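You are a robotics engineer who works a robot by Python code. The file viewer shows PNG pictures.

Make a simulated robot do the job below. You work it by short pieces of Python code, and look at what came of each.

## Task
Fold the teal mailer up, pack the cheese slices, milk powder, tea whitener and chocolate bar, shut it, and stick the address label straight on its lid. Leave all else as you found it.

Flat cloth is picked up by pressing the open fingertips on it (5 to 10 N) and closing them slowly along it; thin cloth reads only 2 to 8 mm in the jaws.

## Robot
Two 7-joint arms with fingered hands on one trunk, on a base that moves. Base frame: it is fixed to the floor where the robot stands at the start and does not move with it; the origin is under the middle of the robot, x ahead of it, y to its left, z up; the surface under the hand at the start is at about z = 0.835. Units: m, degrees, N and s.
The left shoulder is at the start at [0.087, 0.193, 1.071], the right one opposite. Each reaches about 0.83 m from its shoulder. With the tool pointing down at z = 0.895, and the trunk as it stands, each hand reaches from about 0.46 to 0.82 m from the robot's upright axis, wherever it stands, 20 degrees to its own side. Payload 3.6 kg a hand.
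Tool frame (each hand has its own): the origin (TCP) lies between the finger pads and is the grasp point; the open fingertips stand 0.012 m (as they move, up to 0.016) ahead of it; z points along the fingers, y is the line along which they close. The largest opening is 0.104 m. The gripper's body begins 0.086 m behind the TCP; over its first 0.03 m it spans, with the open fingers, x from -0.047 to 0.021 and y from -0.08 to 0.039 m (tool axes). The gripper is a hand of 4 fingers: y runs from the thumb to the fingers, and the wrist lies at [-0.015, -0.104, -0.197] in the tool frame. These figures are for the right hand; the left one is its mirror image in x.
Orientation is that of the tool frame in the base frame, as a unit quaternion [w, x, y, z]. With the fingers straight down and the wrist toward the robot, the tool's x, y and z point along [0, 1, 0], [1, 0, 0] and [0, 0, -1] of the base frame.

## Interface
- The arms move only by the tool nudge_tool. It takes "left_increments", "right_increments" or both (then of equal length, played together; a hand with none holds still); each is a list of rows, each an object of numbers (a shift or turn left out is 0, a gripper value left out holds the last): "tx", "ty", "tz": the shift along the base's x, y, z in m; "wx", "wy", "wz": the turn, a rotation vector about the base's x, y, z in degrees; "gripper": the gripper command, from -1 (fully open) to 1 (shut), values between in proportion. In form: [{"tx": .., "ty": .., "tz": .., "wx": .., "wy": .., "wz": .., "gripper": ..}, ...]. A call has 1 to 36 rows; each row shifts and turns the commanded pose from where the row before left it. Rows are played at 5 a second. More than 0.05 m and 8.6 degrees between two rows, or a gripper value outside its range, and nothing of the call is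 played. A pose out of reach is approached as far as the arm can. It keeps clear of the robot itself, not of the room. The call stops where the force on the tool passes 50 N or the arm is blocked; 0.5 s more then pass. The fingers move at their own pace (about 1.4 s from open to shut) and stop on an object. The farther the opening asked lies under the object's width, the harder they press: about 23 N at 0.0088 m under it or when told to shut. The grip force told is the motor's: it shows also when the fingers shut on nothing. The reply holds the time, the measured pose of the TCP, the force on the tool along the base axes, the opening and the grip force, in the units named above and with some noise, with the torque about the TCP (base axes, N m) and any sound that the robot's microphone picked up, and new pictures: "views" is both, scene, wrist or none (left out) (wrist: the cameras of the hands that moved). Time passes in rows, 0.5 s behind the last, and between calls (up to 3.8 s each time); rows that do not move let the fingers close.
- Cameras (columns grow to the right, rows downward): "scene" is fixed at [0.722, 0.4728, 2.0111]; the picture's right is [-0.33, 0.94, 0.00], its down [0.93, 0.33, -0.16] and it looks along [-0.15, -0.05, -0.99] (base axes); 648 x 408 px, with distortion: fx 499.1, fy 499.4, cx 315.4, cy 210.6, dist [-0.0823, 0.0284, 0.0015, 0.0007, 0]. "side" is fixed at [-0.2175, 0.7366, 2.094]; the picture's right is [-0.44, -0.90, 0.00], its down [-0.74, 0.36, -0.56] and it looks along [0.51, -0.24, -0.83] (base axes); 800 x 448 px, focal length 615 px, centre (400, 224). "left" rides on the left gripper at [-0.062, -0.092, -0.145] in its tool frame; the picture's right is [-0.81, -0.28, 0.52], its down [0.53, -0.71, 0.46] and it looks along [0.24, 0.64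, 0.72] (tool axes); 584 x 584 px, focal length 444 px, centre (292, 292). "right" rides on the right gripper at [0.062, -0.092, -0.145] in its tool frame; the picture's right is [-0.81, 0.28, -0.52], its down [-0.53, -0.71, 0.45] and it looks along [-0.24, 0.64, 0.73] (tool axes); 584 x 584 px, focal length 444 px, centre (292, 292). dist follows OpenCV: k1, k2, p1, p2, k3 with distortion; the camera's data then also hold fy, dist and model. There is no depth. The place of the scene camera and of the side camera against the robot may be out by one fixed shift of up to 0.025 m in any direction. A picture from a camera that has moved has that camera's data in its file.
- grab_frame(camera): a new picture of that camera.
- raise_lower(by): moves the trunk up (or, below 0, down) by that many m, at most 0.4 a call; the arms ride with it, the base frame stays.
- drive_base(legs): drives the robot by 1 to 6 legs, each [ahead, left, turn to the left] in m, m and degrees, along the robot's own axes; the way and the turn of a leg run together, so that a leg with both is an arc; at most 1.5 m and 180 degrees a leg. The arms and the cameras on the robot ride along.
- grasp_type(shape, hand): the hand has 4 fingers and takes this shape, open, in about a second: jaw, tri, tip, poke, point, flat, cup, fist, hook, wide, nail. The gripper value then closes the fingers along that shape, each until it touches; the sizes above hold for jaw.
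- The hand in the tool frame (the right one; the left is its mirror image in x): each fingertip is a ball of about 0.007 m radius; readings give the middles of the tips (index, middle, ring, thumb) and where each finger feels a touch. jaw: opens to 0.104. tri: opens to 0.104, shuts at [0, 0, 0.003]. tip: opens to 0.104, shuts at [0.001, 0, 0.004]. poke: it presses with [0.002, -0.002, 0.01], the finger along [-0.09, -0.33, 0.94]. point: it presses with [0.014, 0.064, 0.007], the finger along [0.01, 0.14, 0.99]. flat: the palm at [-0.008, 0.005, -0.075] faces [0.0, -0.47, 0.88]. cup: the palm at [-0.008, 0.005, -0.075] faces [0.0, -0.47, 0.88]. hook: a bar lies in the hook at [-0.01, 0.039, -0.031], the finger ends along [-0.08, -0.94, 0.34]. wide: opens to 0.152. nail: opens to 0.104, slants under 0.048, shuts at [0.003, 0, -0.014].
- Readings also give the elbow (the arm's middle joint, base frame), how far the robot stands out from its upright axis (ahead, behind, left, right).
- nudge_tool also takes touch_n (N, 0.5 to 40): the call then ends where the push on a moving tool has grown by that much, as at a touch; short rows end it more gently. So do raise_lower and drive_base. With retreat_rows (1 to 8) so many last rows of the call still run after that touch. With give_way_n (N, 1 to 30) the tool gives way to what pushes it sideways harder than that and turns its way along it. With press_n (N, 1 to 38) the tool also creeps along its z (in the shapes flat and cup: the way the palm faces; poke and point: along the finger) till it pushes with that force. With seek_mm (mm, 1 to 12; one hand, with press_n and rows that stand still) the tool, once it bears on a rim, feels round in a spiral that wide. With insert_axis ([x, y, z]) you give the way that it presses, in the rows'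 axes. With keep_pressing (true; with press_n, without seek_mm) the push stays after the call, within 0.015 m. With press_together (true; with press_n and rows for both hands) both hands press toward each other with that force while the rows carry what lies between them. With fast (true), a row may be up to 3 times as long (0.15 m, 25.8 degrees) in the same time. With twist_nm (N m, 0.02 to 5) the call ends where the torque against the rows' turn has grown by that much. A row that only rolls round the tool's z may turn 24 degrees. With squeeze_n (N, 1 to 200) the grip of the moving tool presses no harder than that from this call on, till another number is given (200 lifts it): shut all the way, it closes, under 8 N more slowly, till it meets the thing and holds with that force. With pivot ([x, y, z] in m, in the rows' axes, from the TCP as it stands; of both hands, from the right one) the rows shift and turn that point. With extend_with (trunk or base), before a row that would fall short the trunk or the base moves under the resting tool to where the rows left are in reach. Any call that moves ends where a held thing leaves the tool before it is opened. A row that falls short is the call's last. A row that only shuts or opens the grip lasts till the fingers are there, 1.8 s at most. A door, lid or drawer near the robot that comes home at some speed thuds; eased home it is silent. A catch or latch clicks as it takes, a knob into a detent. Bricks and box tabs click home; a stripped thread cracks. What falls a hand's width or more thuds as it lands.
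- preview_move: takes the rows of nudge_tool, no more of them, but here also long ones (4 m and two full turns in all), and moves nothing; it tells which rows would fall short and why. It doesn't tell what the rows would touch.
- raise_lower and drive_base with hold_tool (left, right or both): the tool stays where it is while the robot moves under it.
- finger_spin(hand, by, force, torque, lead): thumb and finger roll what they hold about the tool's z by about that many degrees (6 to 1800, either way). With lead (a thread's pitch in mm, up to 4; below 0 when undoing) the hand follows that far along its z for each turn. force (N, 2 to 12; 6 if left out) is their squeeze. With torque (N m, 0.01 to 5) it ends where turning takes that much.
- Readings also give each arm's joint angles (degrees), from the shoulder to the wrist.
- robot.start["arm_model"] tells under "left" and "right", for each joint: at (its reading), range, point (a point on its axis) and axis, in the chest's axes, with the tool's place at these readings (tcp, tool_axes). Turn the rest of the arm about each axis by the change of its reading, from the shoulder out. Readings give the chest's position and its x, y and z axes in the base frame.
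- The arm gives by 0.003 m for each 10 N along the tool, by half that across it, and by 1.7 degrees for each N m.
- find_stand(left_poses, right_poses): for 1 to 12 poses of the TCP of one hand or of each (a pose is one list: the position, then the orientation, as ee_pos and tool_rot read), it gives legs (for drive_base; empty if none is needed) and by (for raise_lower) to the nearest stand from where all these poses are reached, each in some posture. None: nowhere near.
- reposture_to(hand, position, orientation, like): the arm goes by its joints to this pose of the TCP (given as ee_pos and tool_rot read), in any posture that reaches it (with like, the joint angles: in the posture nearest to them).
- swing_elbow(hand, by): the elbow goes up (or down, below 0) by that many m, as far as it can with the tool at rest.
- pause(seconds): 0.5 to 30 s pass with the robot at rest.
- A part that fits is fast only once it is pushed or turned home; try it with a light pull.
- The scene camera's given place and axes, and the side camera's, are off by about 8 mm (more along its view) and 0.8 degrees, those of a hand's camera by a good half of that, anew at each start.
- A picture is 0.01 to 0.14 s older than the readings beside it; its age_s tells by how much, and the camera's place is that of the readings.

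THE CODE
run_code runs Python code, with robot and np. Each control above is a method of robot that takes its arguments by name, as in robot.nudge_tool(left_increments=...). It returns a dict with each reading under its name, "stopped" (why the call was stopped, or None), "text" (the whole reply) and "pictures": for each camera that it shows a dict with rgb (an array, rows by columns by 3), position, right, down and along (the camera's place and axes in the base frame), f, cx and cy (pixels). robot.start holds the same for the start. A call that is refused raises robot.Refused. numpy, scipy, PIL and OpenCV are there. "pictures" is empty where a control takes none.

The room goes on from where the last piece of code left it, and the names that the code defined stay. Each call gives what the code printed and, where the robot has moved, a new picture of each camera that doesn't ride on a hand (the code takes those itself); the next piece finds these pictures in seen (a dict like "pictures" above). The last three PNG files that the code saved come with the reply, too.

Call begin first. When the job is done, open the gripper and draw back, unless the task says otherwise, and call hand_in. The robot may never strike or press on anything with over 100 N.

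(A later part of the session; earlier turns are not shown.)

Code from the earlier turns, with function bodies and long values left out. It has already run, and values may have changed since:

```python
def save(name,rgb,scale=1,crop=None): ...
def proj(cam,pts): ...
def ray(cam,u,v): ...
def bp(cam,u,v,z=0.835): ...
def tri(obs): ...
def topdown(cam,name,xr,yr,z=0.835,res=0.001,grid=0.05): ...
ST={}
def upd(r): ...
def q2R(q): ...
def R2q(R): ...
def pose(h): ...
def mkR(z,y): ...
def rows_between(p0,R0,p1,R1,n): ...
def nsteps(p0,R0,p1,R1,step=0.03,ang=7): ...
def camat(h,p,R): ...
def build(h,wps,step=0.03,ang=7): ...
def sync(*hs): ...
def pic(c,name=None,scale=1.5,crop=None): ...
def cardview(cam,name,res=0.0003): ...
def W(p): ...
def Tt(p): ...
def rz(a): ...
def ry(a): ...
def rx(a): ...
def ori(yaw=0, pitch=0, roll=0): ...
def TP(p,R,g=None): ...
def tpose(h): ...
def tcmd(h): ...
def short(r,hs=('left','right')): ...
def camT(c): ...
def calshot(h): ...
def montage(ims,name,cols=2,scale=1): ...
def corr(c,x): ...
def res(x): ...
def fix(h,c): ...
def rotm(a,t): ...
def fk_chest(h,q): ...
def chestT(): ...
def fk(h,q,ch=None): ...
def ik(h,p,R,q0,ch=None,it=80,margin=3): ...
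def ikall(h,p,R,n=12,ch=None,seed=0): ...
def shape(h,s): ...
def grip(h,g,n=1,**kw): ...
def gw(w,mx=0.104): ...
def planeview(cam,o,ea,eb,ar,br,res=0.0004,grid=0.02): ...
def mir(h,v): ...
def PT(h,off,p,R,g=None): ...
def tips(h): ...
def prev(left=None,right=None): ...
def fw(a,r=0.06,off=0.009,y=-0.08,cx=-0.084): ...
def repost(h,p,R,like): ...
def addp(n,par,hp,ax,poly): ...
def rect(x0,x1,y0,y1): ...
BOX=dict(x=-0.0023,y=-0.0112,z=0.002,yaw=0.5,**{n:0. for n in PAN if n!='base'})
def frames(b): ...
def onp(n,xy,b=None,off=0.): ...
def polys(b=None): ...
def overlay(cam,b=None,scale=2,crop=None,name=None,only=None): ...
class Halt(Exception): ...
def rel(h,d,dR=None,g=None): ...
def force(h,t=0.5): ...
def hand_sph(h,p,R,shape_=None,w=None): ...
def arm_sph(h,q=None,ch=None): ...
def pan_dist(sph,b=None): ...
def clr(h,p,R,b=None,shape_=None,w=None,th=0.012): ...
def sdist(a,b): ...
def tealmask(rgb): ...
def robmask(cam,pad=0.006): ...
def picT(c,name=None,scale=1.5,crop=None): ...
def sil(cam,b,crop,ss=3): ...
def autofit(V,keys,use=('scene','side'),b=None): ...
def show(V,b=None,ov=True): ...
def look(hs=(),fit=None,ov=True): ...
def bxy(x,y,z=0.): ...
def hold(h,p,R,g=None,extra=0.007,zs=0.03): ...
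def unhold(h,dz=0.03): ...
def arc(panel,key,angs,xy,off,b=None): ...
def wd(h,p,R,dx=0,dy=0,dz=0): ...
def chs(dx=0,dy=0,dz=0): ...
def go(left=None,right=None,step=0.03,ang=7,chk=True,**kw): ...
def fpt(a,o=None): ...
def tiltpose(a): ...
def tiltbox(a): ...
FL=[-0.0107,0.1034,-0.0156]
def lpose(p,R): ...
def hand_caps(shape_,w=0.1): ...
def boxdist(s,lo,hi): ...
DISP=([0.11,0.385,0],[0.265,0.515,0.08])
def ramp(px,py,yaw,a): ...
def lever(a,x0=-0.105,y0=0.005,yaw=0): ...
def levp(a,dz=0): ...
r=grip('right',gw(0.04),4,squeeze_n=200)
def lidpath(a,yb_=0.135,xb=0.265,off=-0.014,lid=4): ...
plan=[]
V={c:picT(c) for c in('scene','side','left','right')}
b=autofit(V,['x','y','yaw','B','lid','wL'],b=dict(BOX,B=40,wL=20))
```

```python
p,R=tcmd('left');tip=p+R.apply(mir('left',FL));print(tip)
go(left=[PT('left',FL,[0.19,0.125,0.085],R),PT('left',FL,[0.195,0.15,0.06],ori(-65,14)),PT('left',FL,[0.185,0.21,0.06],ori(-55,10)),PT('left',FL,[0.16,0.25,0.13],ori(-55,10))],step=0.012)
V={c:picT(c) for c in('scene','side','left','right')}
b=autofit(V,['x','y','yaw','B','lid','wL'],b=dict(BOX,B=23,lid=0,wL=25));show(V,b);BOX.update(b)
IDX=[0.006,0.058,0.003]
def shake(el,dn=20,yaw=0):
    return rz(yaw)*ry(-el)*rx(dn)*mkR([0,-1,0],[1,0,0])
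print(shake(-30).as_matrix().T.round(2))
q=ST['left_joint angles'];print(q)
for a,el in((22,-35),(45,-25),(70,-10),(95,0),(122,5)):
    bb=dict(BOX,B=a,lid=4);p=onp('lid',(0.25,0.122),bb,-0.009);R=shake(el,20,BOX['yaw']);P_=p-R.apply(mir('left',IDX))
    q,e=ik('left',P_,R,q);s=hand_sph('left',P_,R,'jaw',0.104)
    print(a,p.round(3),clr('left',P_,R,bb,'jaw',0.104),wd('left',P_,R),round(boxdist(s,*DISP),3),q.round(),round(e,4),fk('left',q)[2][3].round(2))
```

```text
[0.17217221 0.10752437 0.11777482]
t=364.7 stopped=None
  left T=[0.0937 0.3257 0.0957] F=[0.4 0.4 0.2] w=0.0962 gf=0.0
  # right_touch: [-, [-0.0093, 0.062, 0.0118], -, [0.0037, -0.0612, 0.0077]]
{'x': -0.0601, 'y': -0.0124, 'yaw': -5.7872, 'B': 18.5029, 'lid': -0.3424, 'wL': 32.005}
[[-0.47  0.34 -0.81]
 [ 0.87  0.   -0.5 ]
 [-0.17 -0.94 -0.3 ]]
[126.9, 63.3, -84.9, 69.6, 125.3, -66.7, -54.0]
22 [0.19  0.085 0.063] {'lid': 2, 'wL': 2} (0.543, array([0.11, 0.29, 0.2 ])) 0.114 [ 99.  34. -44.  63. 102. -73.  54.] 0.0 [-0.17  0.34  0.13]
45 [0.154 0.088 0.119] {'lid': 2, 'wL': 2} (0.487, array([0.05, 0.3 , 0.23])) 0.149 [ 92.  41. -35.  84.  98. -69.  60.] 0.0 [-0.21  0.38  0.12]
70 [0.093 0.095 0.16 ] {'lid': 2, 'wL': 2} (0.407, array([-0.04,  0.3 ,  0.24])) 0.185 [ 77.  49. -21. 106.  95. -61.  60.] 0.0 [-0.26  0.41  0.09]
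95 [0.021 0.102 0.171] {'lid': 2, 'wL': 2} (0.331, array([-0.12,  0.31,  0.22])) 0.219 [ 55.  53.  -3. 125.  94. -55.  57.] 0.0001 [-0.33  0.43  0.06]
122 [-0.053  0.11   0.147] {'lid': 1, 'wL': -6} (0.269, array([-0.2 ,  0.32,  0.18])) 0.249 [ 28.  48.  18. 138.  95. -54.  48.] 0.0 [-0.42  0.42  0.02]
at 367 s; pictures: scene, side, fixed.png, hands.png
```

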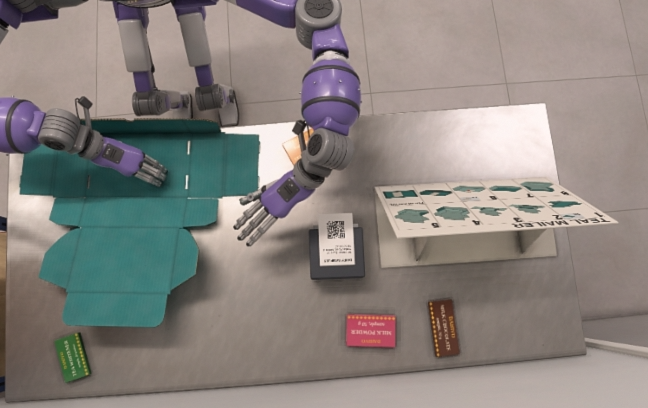

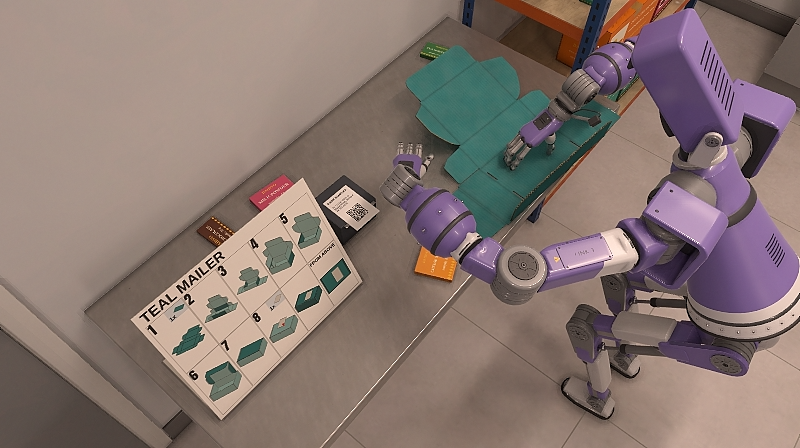

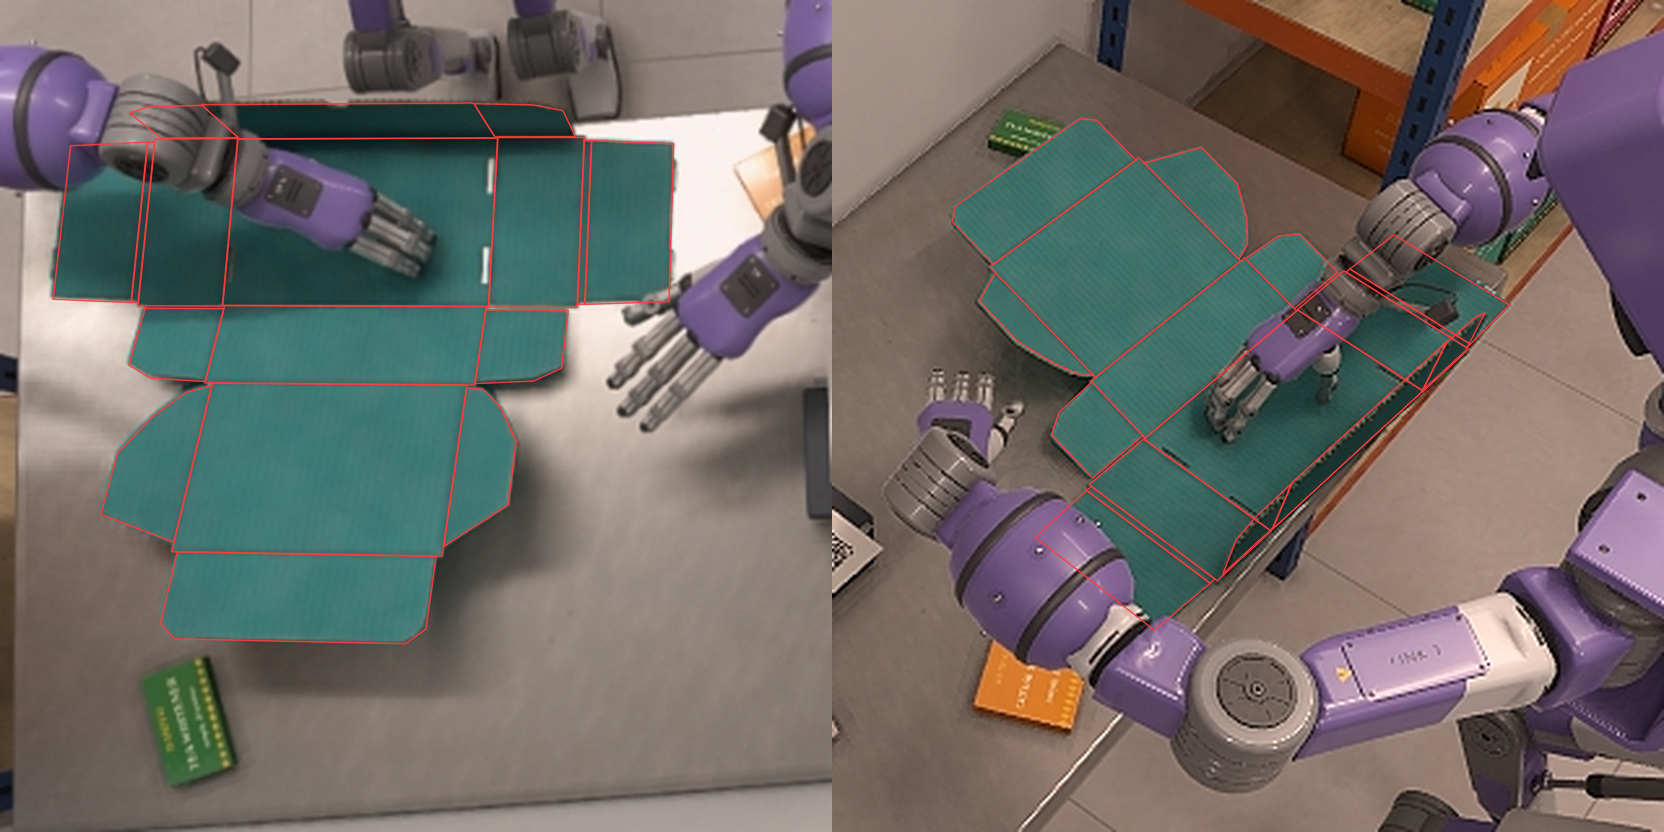

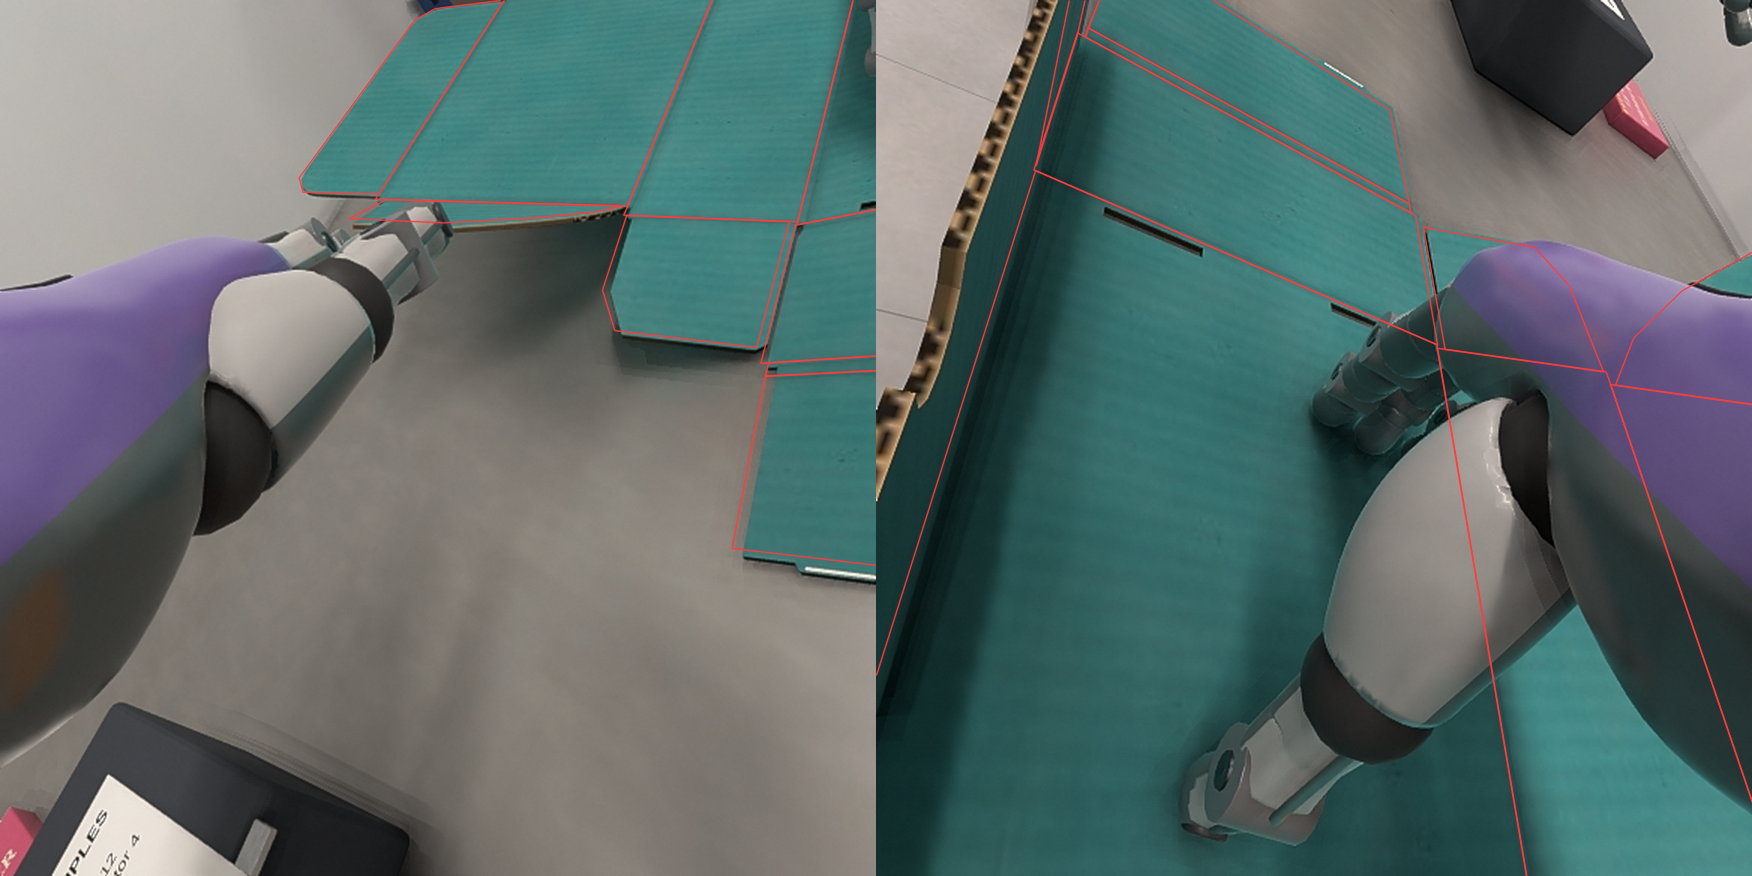

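```python
BOX['wL']=29
def lidh(a,el,yb_=0.110,xb=0.245,off=-0.009,dn=15,lid=4):
    bb=dict(BOX,B=a,lid=lid);p=onp('lid',(xb,yb_),bb,off);R=shake(el,dn,BOX['yaw']);return p-R.apply(mir('left',IDX)),R,bb
for a,el,yb_,off,lid in((18.5,-50,0.21,-0.018,0),(18.5,-50,0.16,-0.018,0),(18.5,-50,0.11,-0.016,0),(25,-45,0.11,-0.009,4),(45,-30,0.11,-0.009,4),(70,-12,0.11,-0.009,4),(95,5,0.11,-0.009,4)):
    P_,R,bb=lidh(a,el,yb_,off=off,lid=lid);s=hand_sph('left',P_,R,'jaw',0.104)
    print(a,P_.round(3),clr('left',P_,R,bb,'jaw',0.104),wd('left',P_,R),round(boxdist(s,*DISP),3),clr('right',*tpose('right'),bb,th=0.02),round(sdist(s,hand_sph('right',*tpose('right'))),3))
go(left=rel('left',[-0.01,0,0.04]),quiet=True)
shape('left','jaw')
P_,R,bb=lidh(18.5,-50,0.215,off=-0.018,lid=0)
go(left=[TP([0.11,0.27,0.19],shake(0,30,0)),TP(P_+[0,0.02,0.06],R)])
print(ST['left_joint angles'],Tt(ST['left_elbow']).round(2))
V=look(('left',))
```

```text
18.5 [0.162 0.181 0.078] {'table': 3} (0.602, array([0.14, 0.38, 0.18])) 0.05 {'base': -1, 'table': 1} 0.187
18.5 [0.157 0.131 0.078] {'table': 3} (0.583, array([0.14, 0.33, 0.18])) 0.08 {'base': -1, 'table': 1} 0.151
18.5 [0.151 0.081 0.08 ] {'lid': 8, 'wL': 3, 'table': 5} (0.567, array([0.13, 0.28, 0.18])) 0.112 {'base': -1, 'table': 1} 0.121
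25 [0.137 0.083 0.106] {'lid': 1, 'wL': 0} (0.544, array([0.11, 0.28, 0.21])) 0.127 {'base': -1, 'table': 1} 0.115
45 [0.098 0.087 0.14 ] {'lid': 1, 'wL': 0} (0.483, array([0.05, 0.29, 0.22])) 0.15 {'base': -1, 'table': 1} 0.099
70 [0.034 0.093 0.162] {'lid': 1, 'wL': 1} (0.401, array([-0.04,  0.3 ,  0.22])) 0.184 {'base': -1, 'table': 1} 0.082
95 [-0.036  0.1    0.156] {'lid': -1, 'wL': -1} (0.329, array([-0.12,  0.3 ,  0.18])) 0.221 {'base': -1, 'B': 13, 'lid': 13, 'table': 1} 0.077
PREVIEW (19 rows): left hand would fall short: row 19 (row 19: the arm is stretched; short by 0.005 m and 2.0 degrees; the last pose is in reach with the trunk moved by -0.05 m; with extend_with the robot looks for a place from which the rows are in reach)
Traceback (most recent call last):
  File "code57", line 11, in <module>
    go(left=[TP([0.11,0.27,0.19],shake(0,30,0)),TP(P_+[0,0.02,0.06],R)])
    ~~^^^^^^^^^^^^^^^^^^^^^^^^^^^^^^^^^^^^^^^^^^^^^^^^^^^^^^^^^^^^^^^^^^
  File "code33", line 10, in go
    print('PREVIEW (%d rows):'%n,'\n'.join(l for l in t.split('\n') if 'fingertips at' not in l));raise Halt()
                                                                                                  ^^^^^^^^^^^^
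Halt
at 373 s; pictures: scene, side
```

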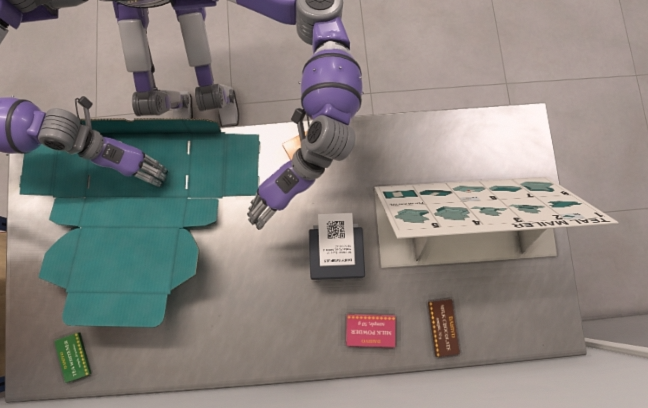

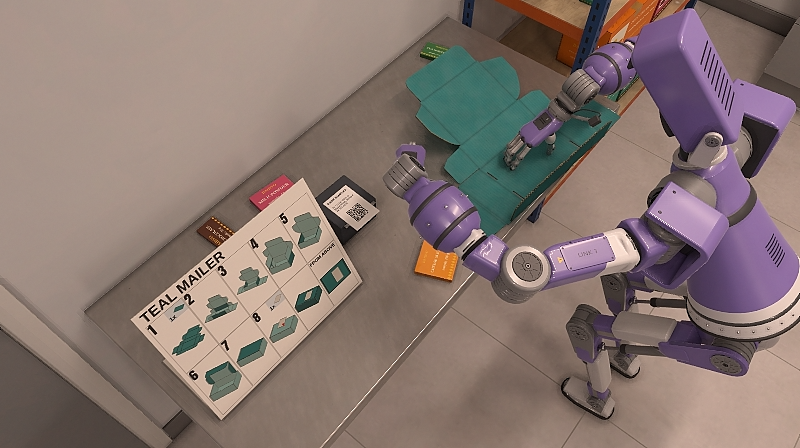

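```python
def lidh(a,el,yb_=0.110,xb=0.245,off=-0.009,dn=15,lid=4,dy=0):
    bb=dict(BOX,B=a,lid=lid);p=onp('lid',(xb,yb_),bb,off);R=shake(el,dn,BOX['yaw']+dy);return p-R.apply(mir('left',IDX)),R,bb
seq=[(18.5,-48,0.21,-0.016,0,14),(18.5,-48,0.16,-0.016,0,14),(18.5,-48,0.11,-0.016,0,8),(25,-45,0.11,-0.009,4,4),(35,-38,0.11,-0.009,4,0),(45,-30,0.11,-0.009,4,0),(57,-22,0.11,-0.009,4,0),(70,-12,0.11,-0.009,4,0),(82,-4,0.11,-0.009,4,0),(95,3,0.11,-0.009,4,0)]
LP=[lidh(a,el,yb_,off=off,lid=lid,dy=dy) for a,el,yb_,off,lid,dy in seq]
for P_,R,bb in LP[:4]: print(clr('left',P_,R,bb,'jaw',0.104),wd('left',P_,R))
P_,R,bb=LP[0]
go(left=[TP([0.10,0.26,0.19],shake(0,30,10)),TP(P_+[0,0.01,0.05],R)])
go(left=TP(P_,R),step=0.01)
print(ST['left_joint angles'],Tt(ST['left_elbow']).round(2),tips('left').round(3))
V=look(('left',))
```

```text
{'table': 4} (0.545, array([0.09, 0.36, 0.18]))
{'table': 4} (0.526, array([0.08, 0.31, 0.18]))
{'lid': 8, 'wL': 0, 'table': 4} (0.533, array([0.1 , 0.27, 0.18]))
{'lid': 1, 'wL': -2} (0.529, array([0.1 , 0.28, 0.21]))
t=379.2 stopped=None
  left T=[0.1597 0.1799 0.1264] F=[ 0.4 -0.1 -0.3] w=0.0976 gf=0.1
  # right_touch: [-, [-0.0081, 0.0622, 0.0128], -, [0.0038, -0.062, 0.0078]]
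t=381.6 stopped=None
  left T=[0.159  0.1694 0.0766] F=[ 0.5  0.8 -0.4] w=0.0976 gf=0.0
  # right_touch: [-, [-0.0093, 0.0618, 0.0107], -, [0.0041, -0.0626, 0.0082]]
[118.6, 47.6, -91.7, 60.8, 139.9, -54.1, 56.7] [-0.19  0.39  0.21] [[0.202 0.17  0.038]
 [0.189 0.173 0.025]
 [0.178 0.179 0.014]
 [0.119 0.161 0.12 ]]
at 383 s; pictures: scene, side, fixed.png, hands.png
```

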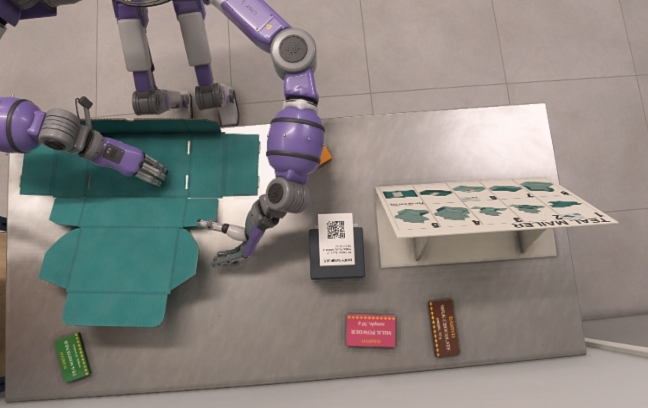

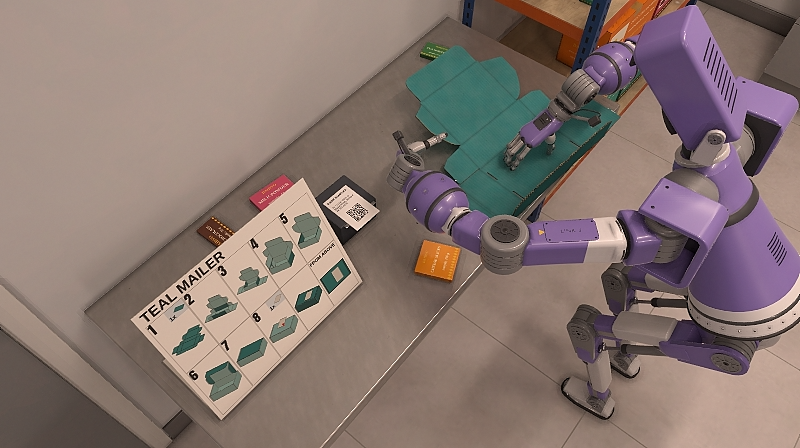

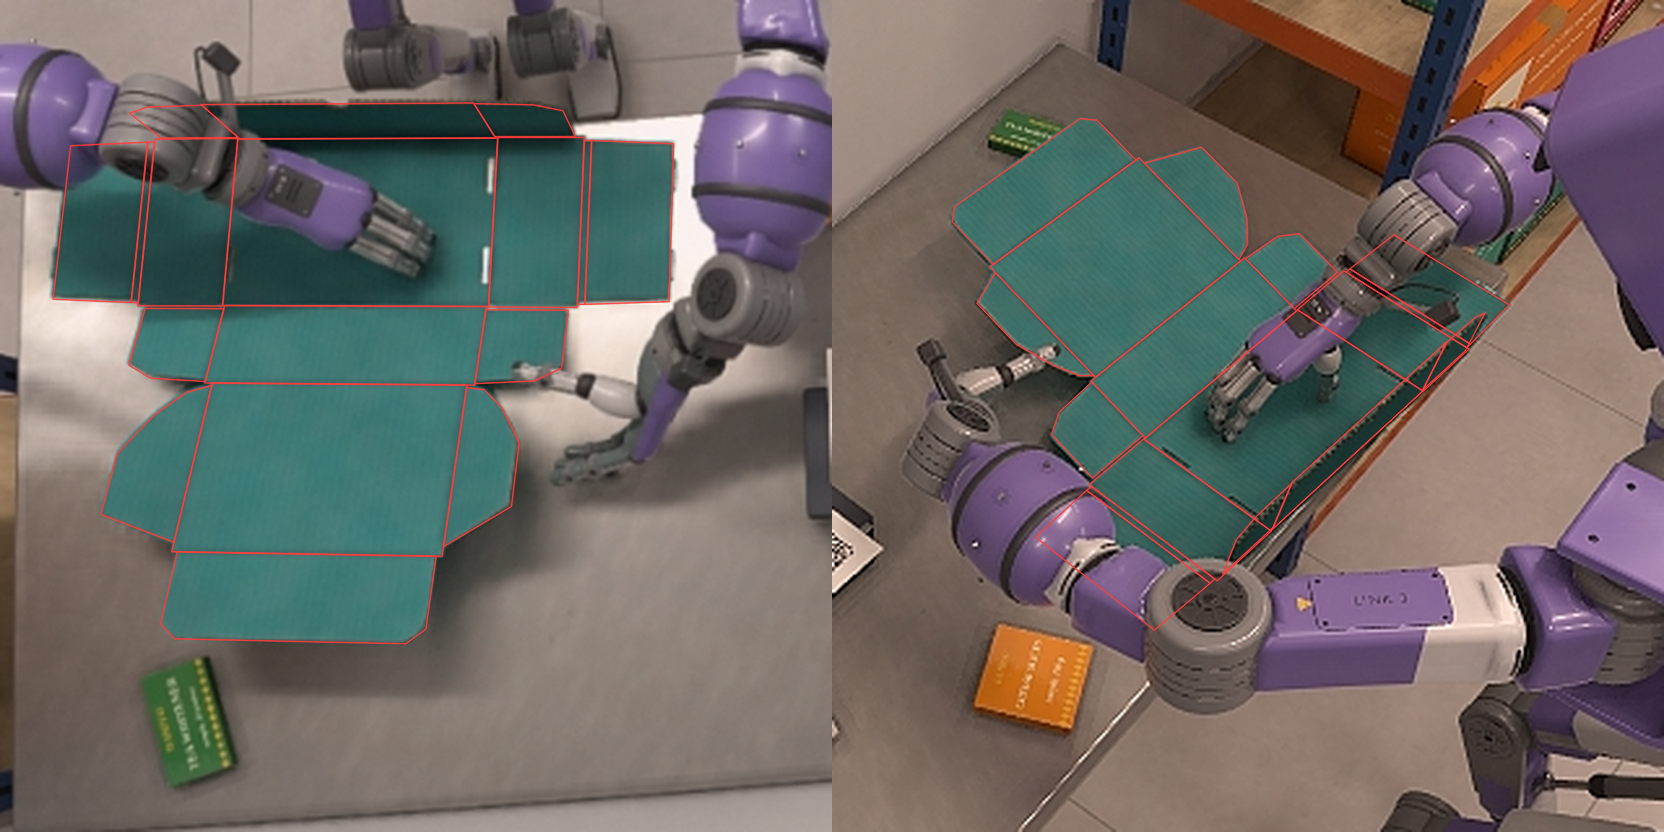

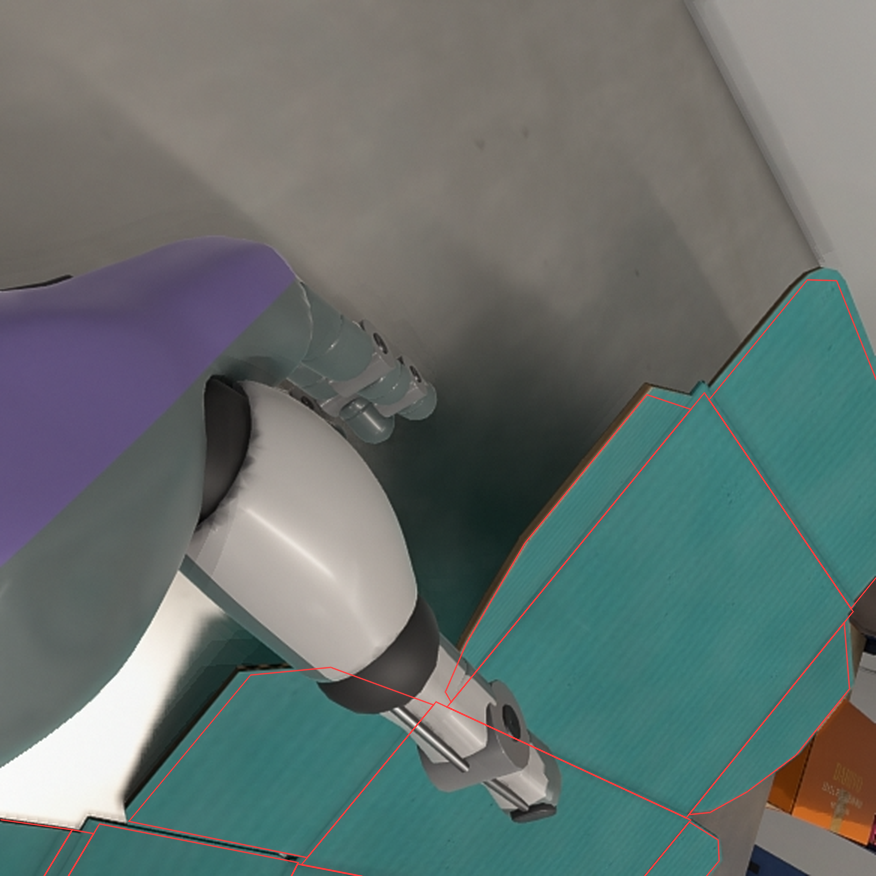

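```python
go(left=[TP(P_,R) for P_,R,bb in LP[1:3]],step=0.01,still=2)
go(left=[TP(P_,R) for P_,R,bb in LP[3:7]],step=0.008,ang=3,still=3)
V={c:picT(c) for c in('scene','side','left')}
b=autofit(V,['x','y','yaw','B','lid','wL'],b=dict(BOX,B=57,lid=4));show(V,b);BOX.update(b)
```

```text
!! left off by [ 0.0013  0.002  -0.003 ], 0.2 deg
t=388.3 stopped=None
  left T=[0.15   0.0775 0.0755] F=[0.7 2.4 0.1] w=0.0977 gf=0.1
  # left_touch: [[-0.0099, 0.0464, -0.01], -, -, -]
  # right_touch: [-, [-0.0081, 0.0626, 0.0111], -, [0.0039, -0.0631, 0.0091]]
t=393.4 stopped=None
  left T=[0.0699 0.0912 0.1541] F=[ 1.6  0.9 -0.9] w=0.0963 gf=0.0
  # left_touch: [[-0.008, 0.0419, -0.0071], -, -, -]
  # right_touch: [-, [-0.0082, 0.0616, 0.0119], -, [0.0043, -0.0637, 0.0079]]
{'x': -0.0604, 'y': -0.0105, 'yaw': -5.83, 'B': 57.9968, 'lid': 8.0035, 'wL': 32.5335}
at 395 s; pictures: scene, side, fixed.png, hands.png
```

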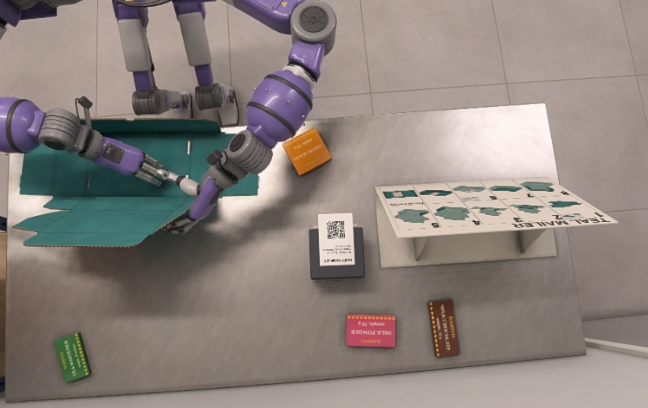

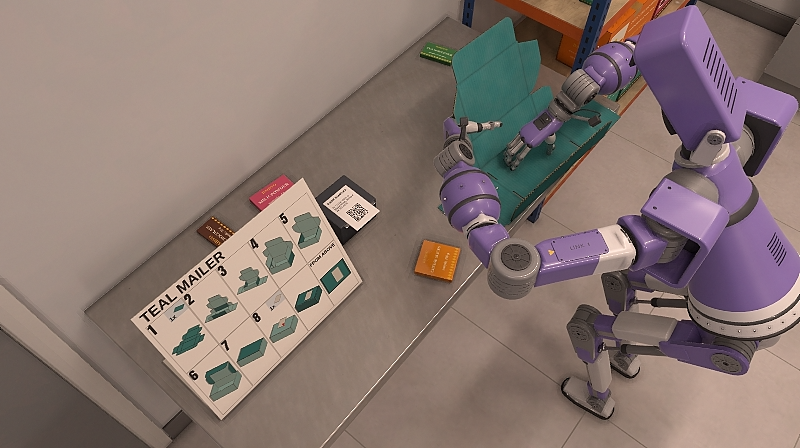

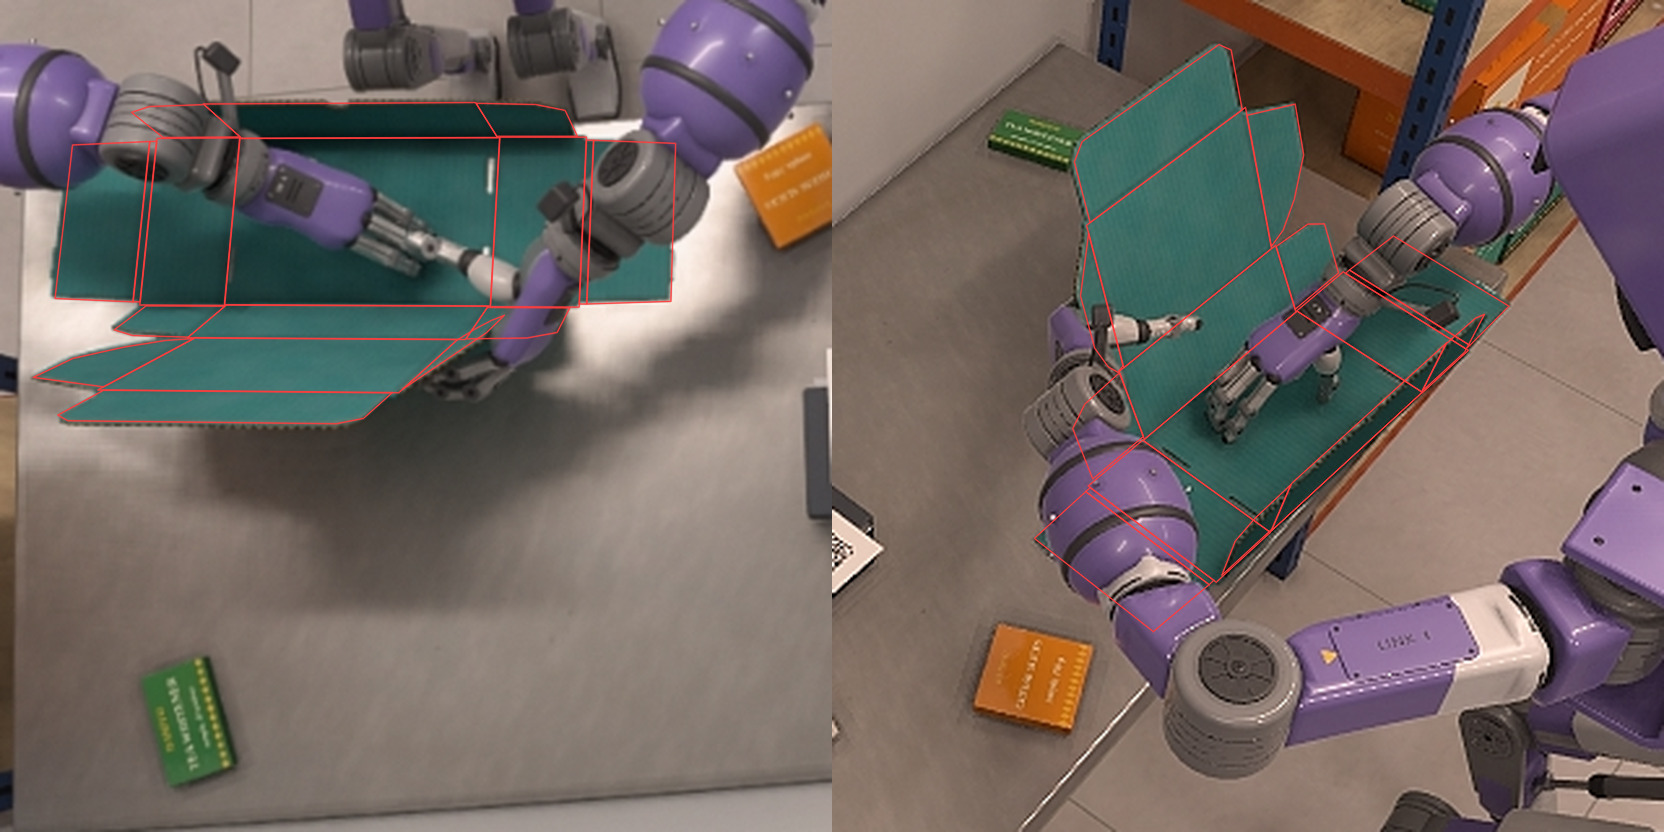

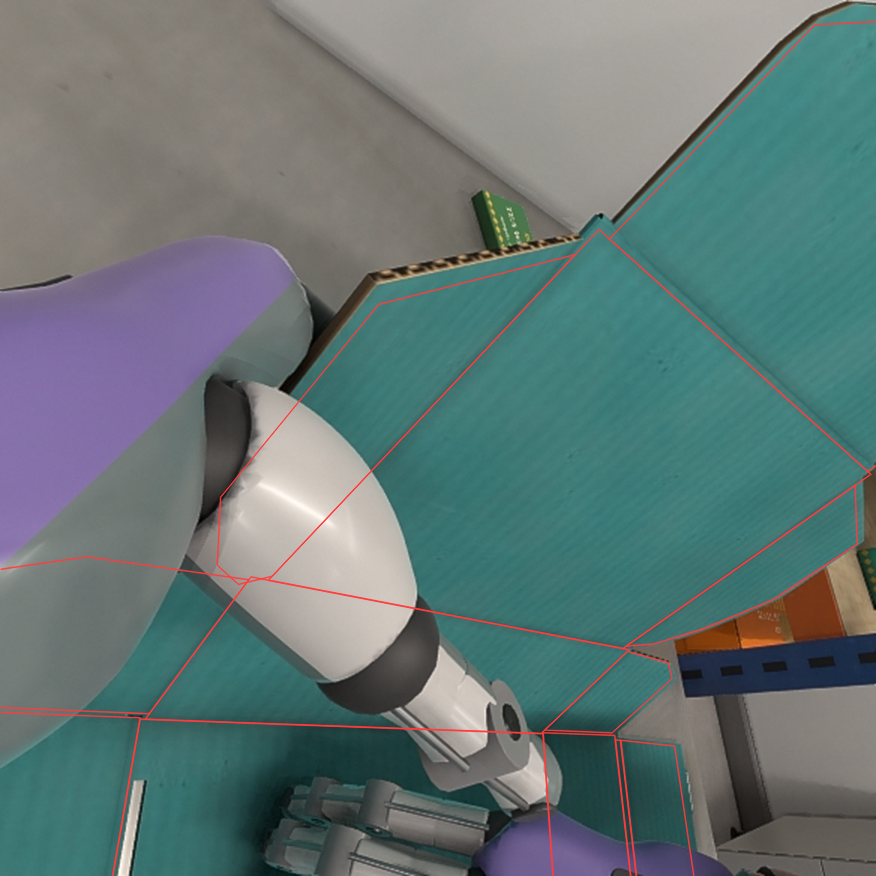

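```python
LP2=[lidh(a,el,0.106,xb=0.235,off=-0.007,lid=6) for a,el in((66,-15),(76,-8),(86,-2),(92,2))]
go(left=[TP(P_,R) for P_,R,bb in LP2],step=0.008,ang=3,still=3)
print(ST['left_fingertips'])
LP3=[lidh(a,el,0.106,xb=0.235,off=-0.007,lid=0) for a,el in((86,-2),(76,-8),(66,-15),(56,-22))]
go(left=[TP(P_,R) for P_,R,bb in LP3],step=0.012,ang=4,still=2)
V={c:picT(c) for c in('scene','side','left')}
b=autofit(V,['x','y','yaw','B','lid','wL'],b=dict(BOX,B=63,lid=1));show(V,b);BOX.update(b)
bb=dict(BOX,B=124,lid=8)
for xb,yb_,yaw,pt,w in((-0.03,-0.03,20,0,0),(-0.025,-0.03,35,0,0),(-0.025,-0.03,50,5,0),(-0.02,-0.03,35,10,0),(-0.02,-0.03,35,15,0.02)):
    p=bxy(xb,yb_,0.012);R=ori(yaw+BOX['yaw'],pt);print(xb,yaw,pt,clr('right',p,R,bb,'jaw',w,th=0.025),wd('right',p,R),p.round(3))
```

```text
t=401.8 stopped=None
  left T=[-0.0319  0.0985  0.1473] F=[ 1.4  0.2 -0.3] w=0.0962 gf=0.1
  # left_touch: [[-0.0058, 0.0428, -0.0101], -, -, -]
  # right_touch: [-, [-0.008, 0.0622, 0.0111], -, [0.0043, -0.0614, 0.0075]]
[[-0.0059, 0.0514, 0.0046], [0.0114, 0.0589, 0.0041], [0.0281, 0.0603, 0.0001], [0.0005, -0.059, 0.0028]]
  !! left off by [-0.0009  0.0004 -0.0031], 0.3 deg
t=405.2 stopped=None
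  left T=[0.0668 0.0878 0.1393] F=[ 0.1 -0.3 -0.4] w=0.0964 gf=0.0
  # right_touch: [-, [-0.008, 0.0623, 0.0112], -, [0.0051, -0.0623, 0.0077]]
{'x': -0.0603, 'y': -0.0112, 'yaw': -5.6981, 'B': 60.1503, 'lid': 0.4702, 'wL': 32.5604}
-0.03 20 0 {'base': -2, 'F': 12, 'B': 15, 'lid': -11, 'tuck': -13, 'wR': 23, 'table': 0} (0.27, array([-0.19, -0.08,  0.21])) [-0.093 -0.038  0.012]
-0.025 35 0 {'base': -2, 'F': 19, 'B': 6, 'lid': -21, 'tuck': -28, 'wR': -3, 'table': 0} (0.278, array([-0.17, -0.1 ,  0.21])) [-0.088 -0.039  0.012]
-0.025 50 5 {'base': -2, 'F': 19, 'B': 9, 'lid': -24, 'tuck': -22, 'wR': -23, 'table': 0} (0.277, array([-0.16, -0.13,  0.2 ])) [-0.088 -0.039  0.012]
-0.02 35 10 {'base': -2, 'F': 9, 'B': 10, 'lid': -14, 'tuck': 3, 'wR': 7, 'table': 0} (0.253, array([-0.19, -0.12,  0.19])) [-0.083 -0.039  0.012]
-0.02 35 15 {'base': -5, 'F': 2, 'B': 11, 'lid': -10, 'tuck': 18, 'eFR': 15, 'wR': 18, 'table': -3} (0.242, array([-0.21, -0.13,  0.18])) [-0.083 -0.039  0.012]
at 407 s; pictures: scene, side, fixed.png, hands.png
```

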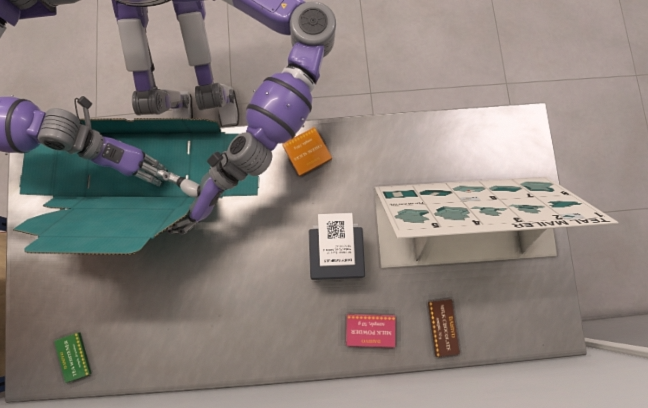

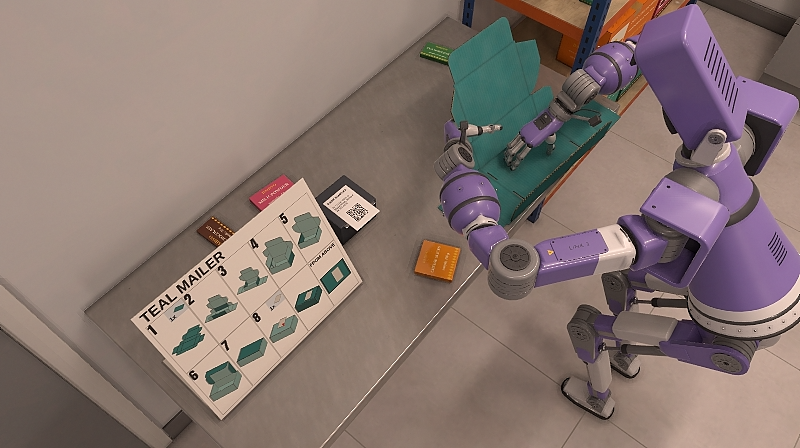

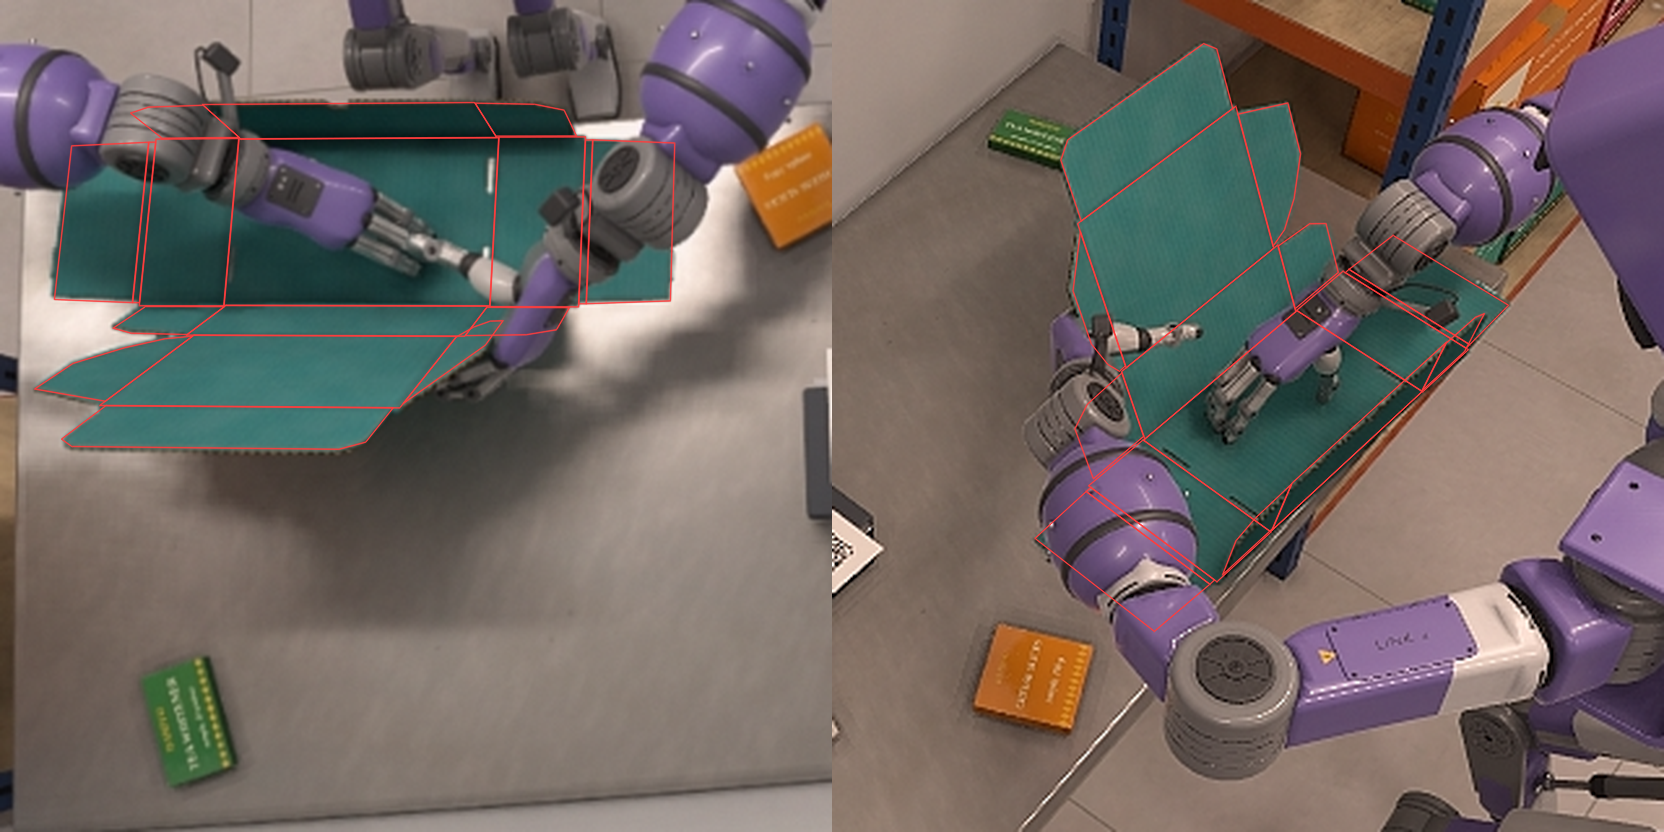

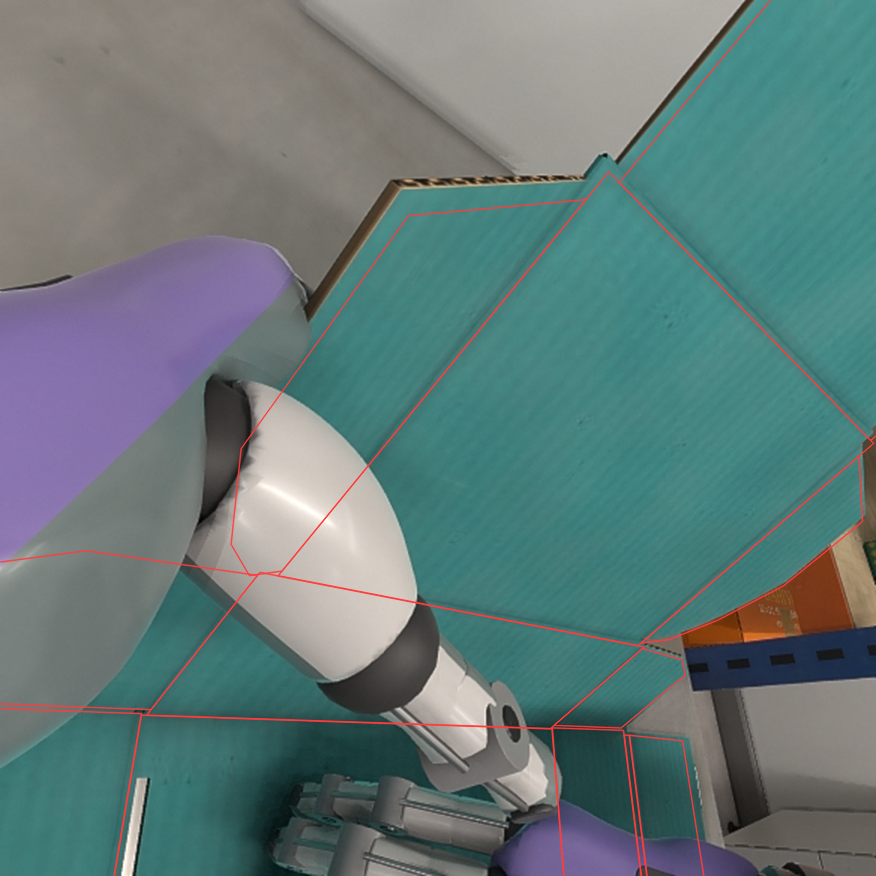

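```python
for xb,yb_,yaw,pt in((-0.012,-0.225,80,0),(-0.012,-0.228,70,0),(-0.005,-0.228,90,0)):
    p=bxy(xb,yb_,0.012);R=ori(yaw+BOX['yaw'],pt)
    print(xb,yaw,pt,[clr('right',p,R,dict(BOX,B=a,lid=8),'jaw',0.104,th=0.03) for a in(110,124)],wd('right',p,R),p.round(3))
LP2=[lidh(a,el,0.106,xb=0.235,off=-0.007,lid=7) for a,el in((66,-15),(76,-8),(86,-2),(96,2),(106,5),(114,5),(122,5))]
for P_,R,bb in LP2[3:]: print(clr('left',P_,R,bb),wd('left',P_,R))
prev(left=[TP(P_,R) for P_,R,bb in LP2])
```

```text
-0.012 80 0 [{'eBR': 18, 'sR': -1, 'iR': -1, 'wR': 22, 'table': 1}, {'eBR': 1, 'sR': -1, 'iR': -1, 'wR': 7, 'table': 1}] (0.351, array([-0.11, -0.34,  0.21])) [-0.095 -0.234  0.012]
-0.012 70 0 [{'eBR': 12, 'sR': -1, 'tR': 20, 'iR': -1, 'wR': 28, 'table': 1}, {'eBR': -4, 'sR': -1, 'tR': 20, 'iR': -1, 'wR': 9, 'table': 1}] (0.334, array([-0.13, -0.34,  0.21])) [-0.095 -0.237  0.012]
-0.005 90 0 [{'eBR': 18, 'sR': -1, 'iR': -1, 'wR': 20, 'table': 1}, {'eBR': 1, 'sR': -1, 'iR': -1, 'wR': 8, 'table': 1}] (0.376, array([-0.08, -0.34,  0.21])) [-0.088 -0.238  0.012]
{'lid': -7, 'wL': -6} (0.326, array([-0.13,  0.3 ,  0.18]))
{'lid': -8, 'wL': -8} (0.305, array([-0.16,  0.3 ,  0.17]))
{'lid': -8, 'wL': -8} (0.29, array([-0.18,  0.31,  0.16]))
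{'lid': -7, 'wL': -9} (0.278, array([-0.19,  0.31,  0.15]))
every row is in reach
at 409 s; pictures: scene, side
```

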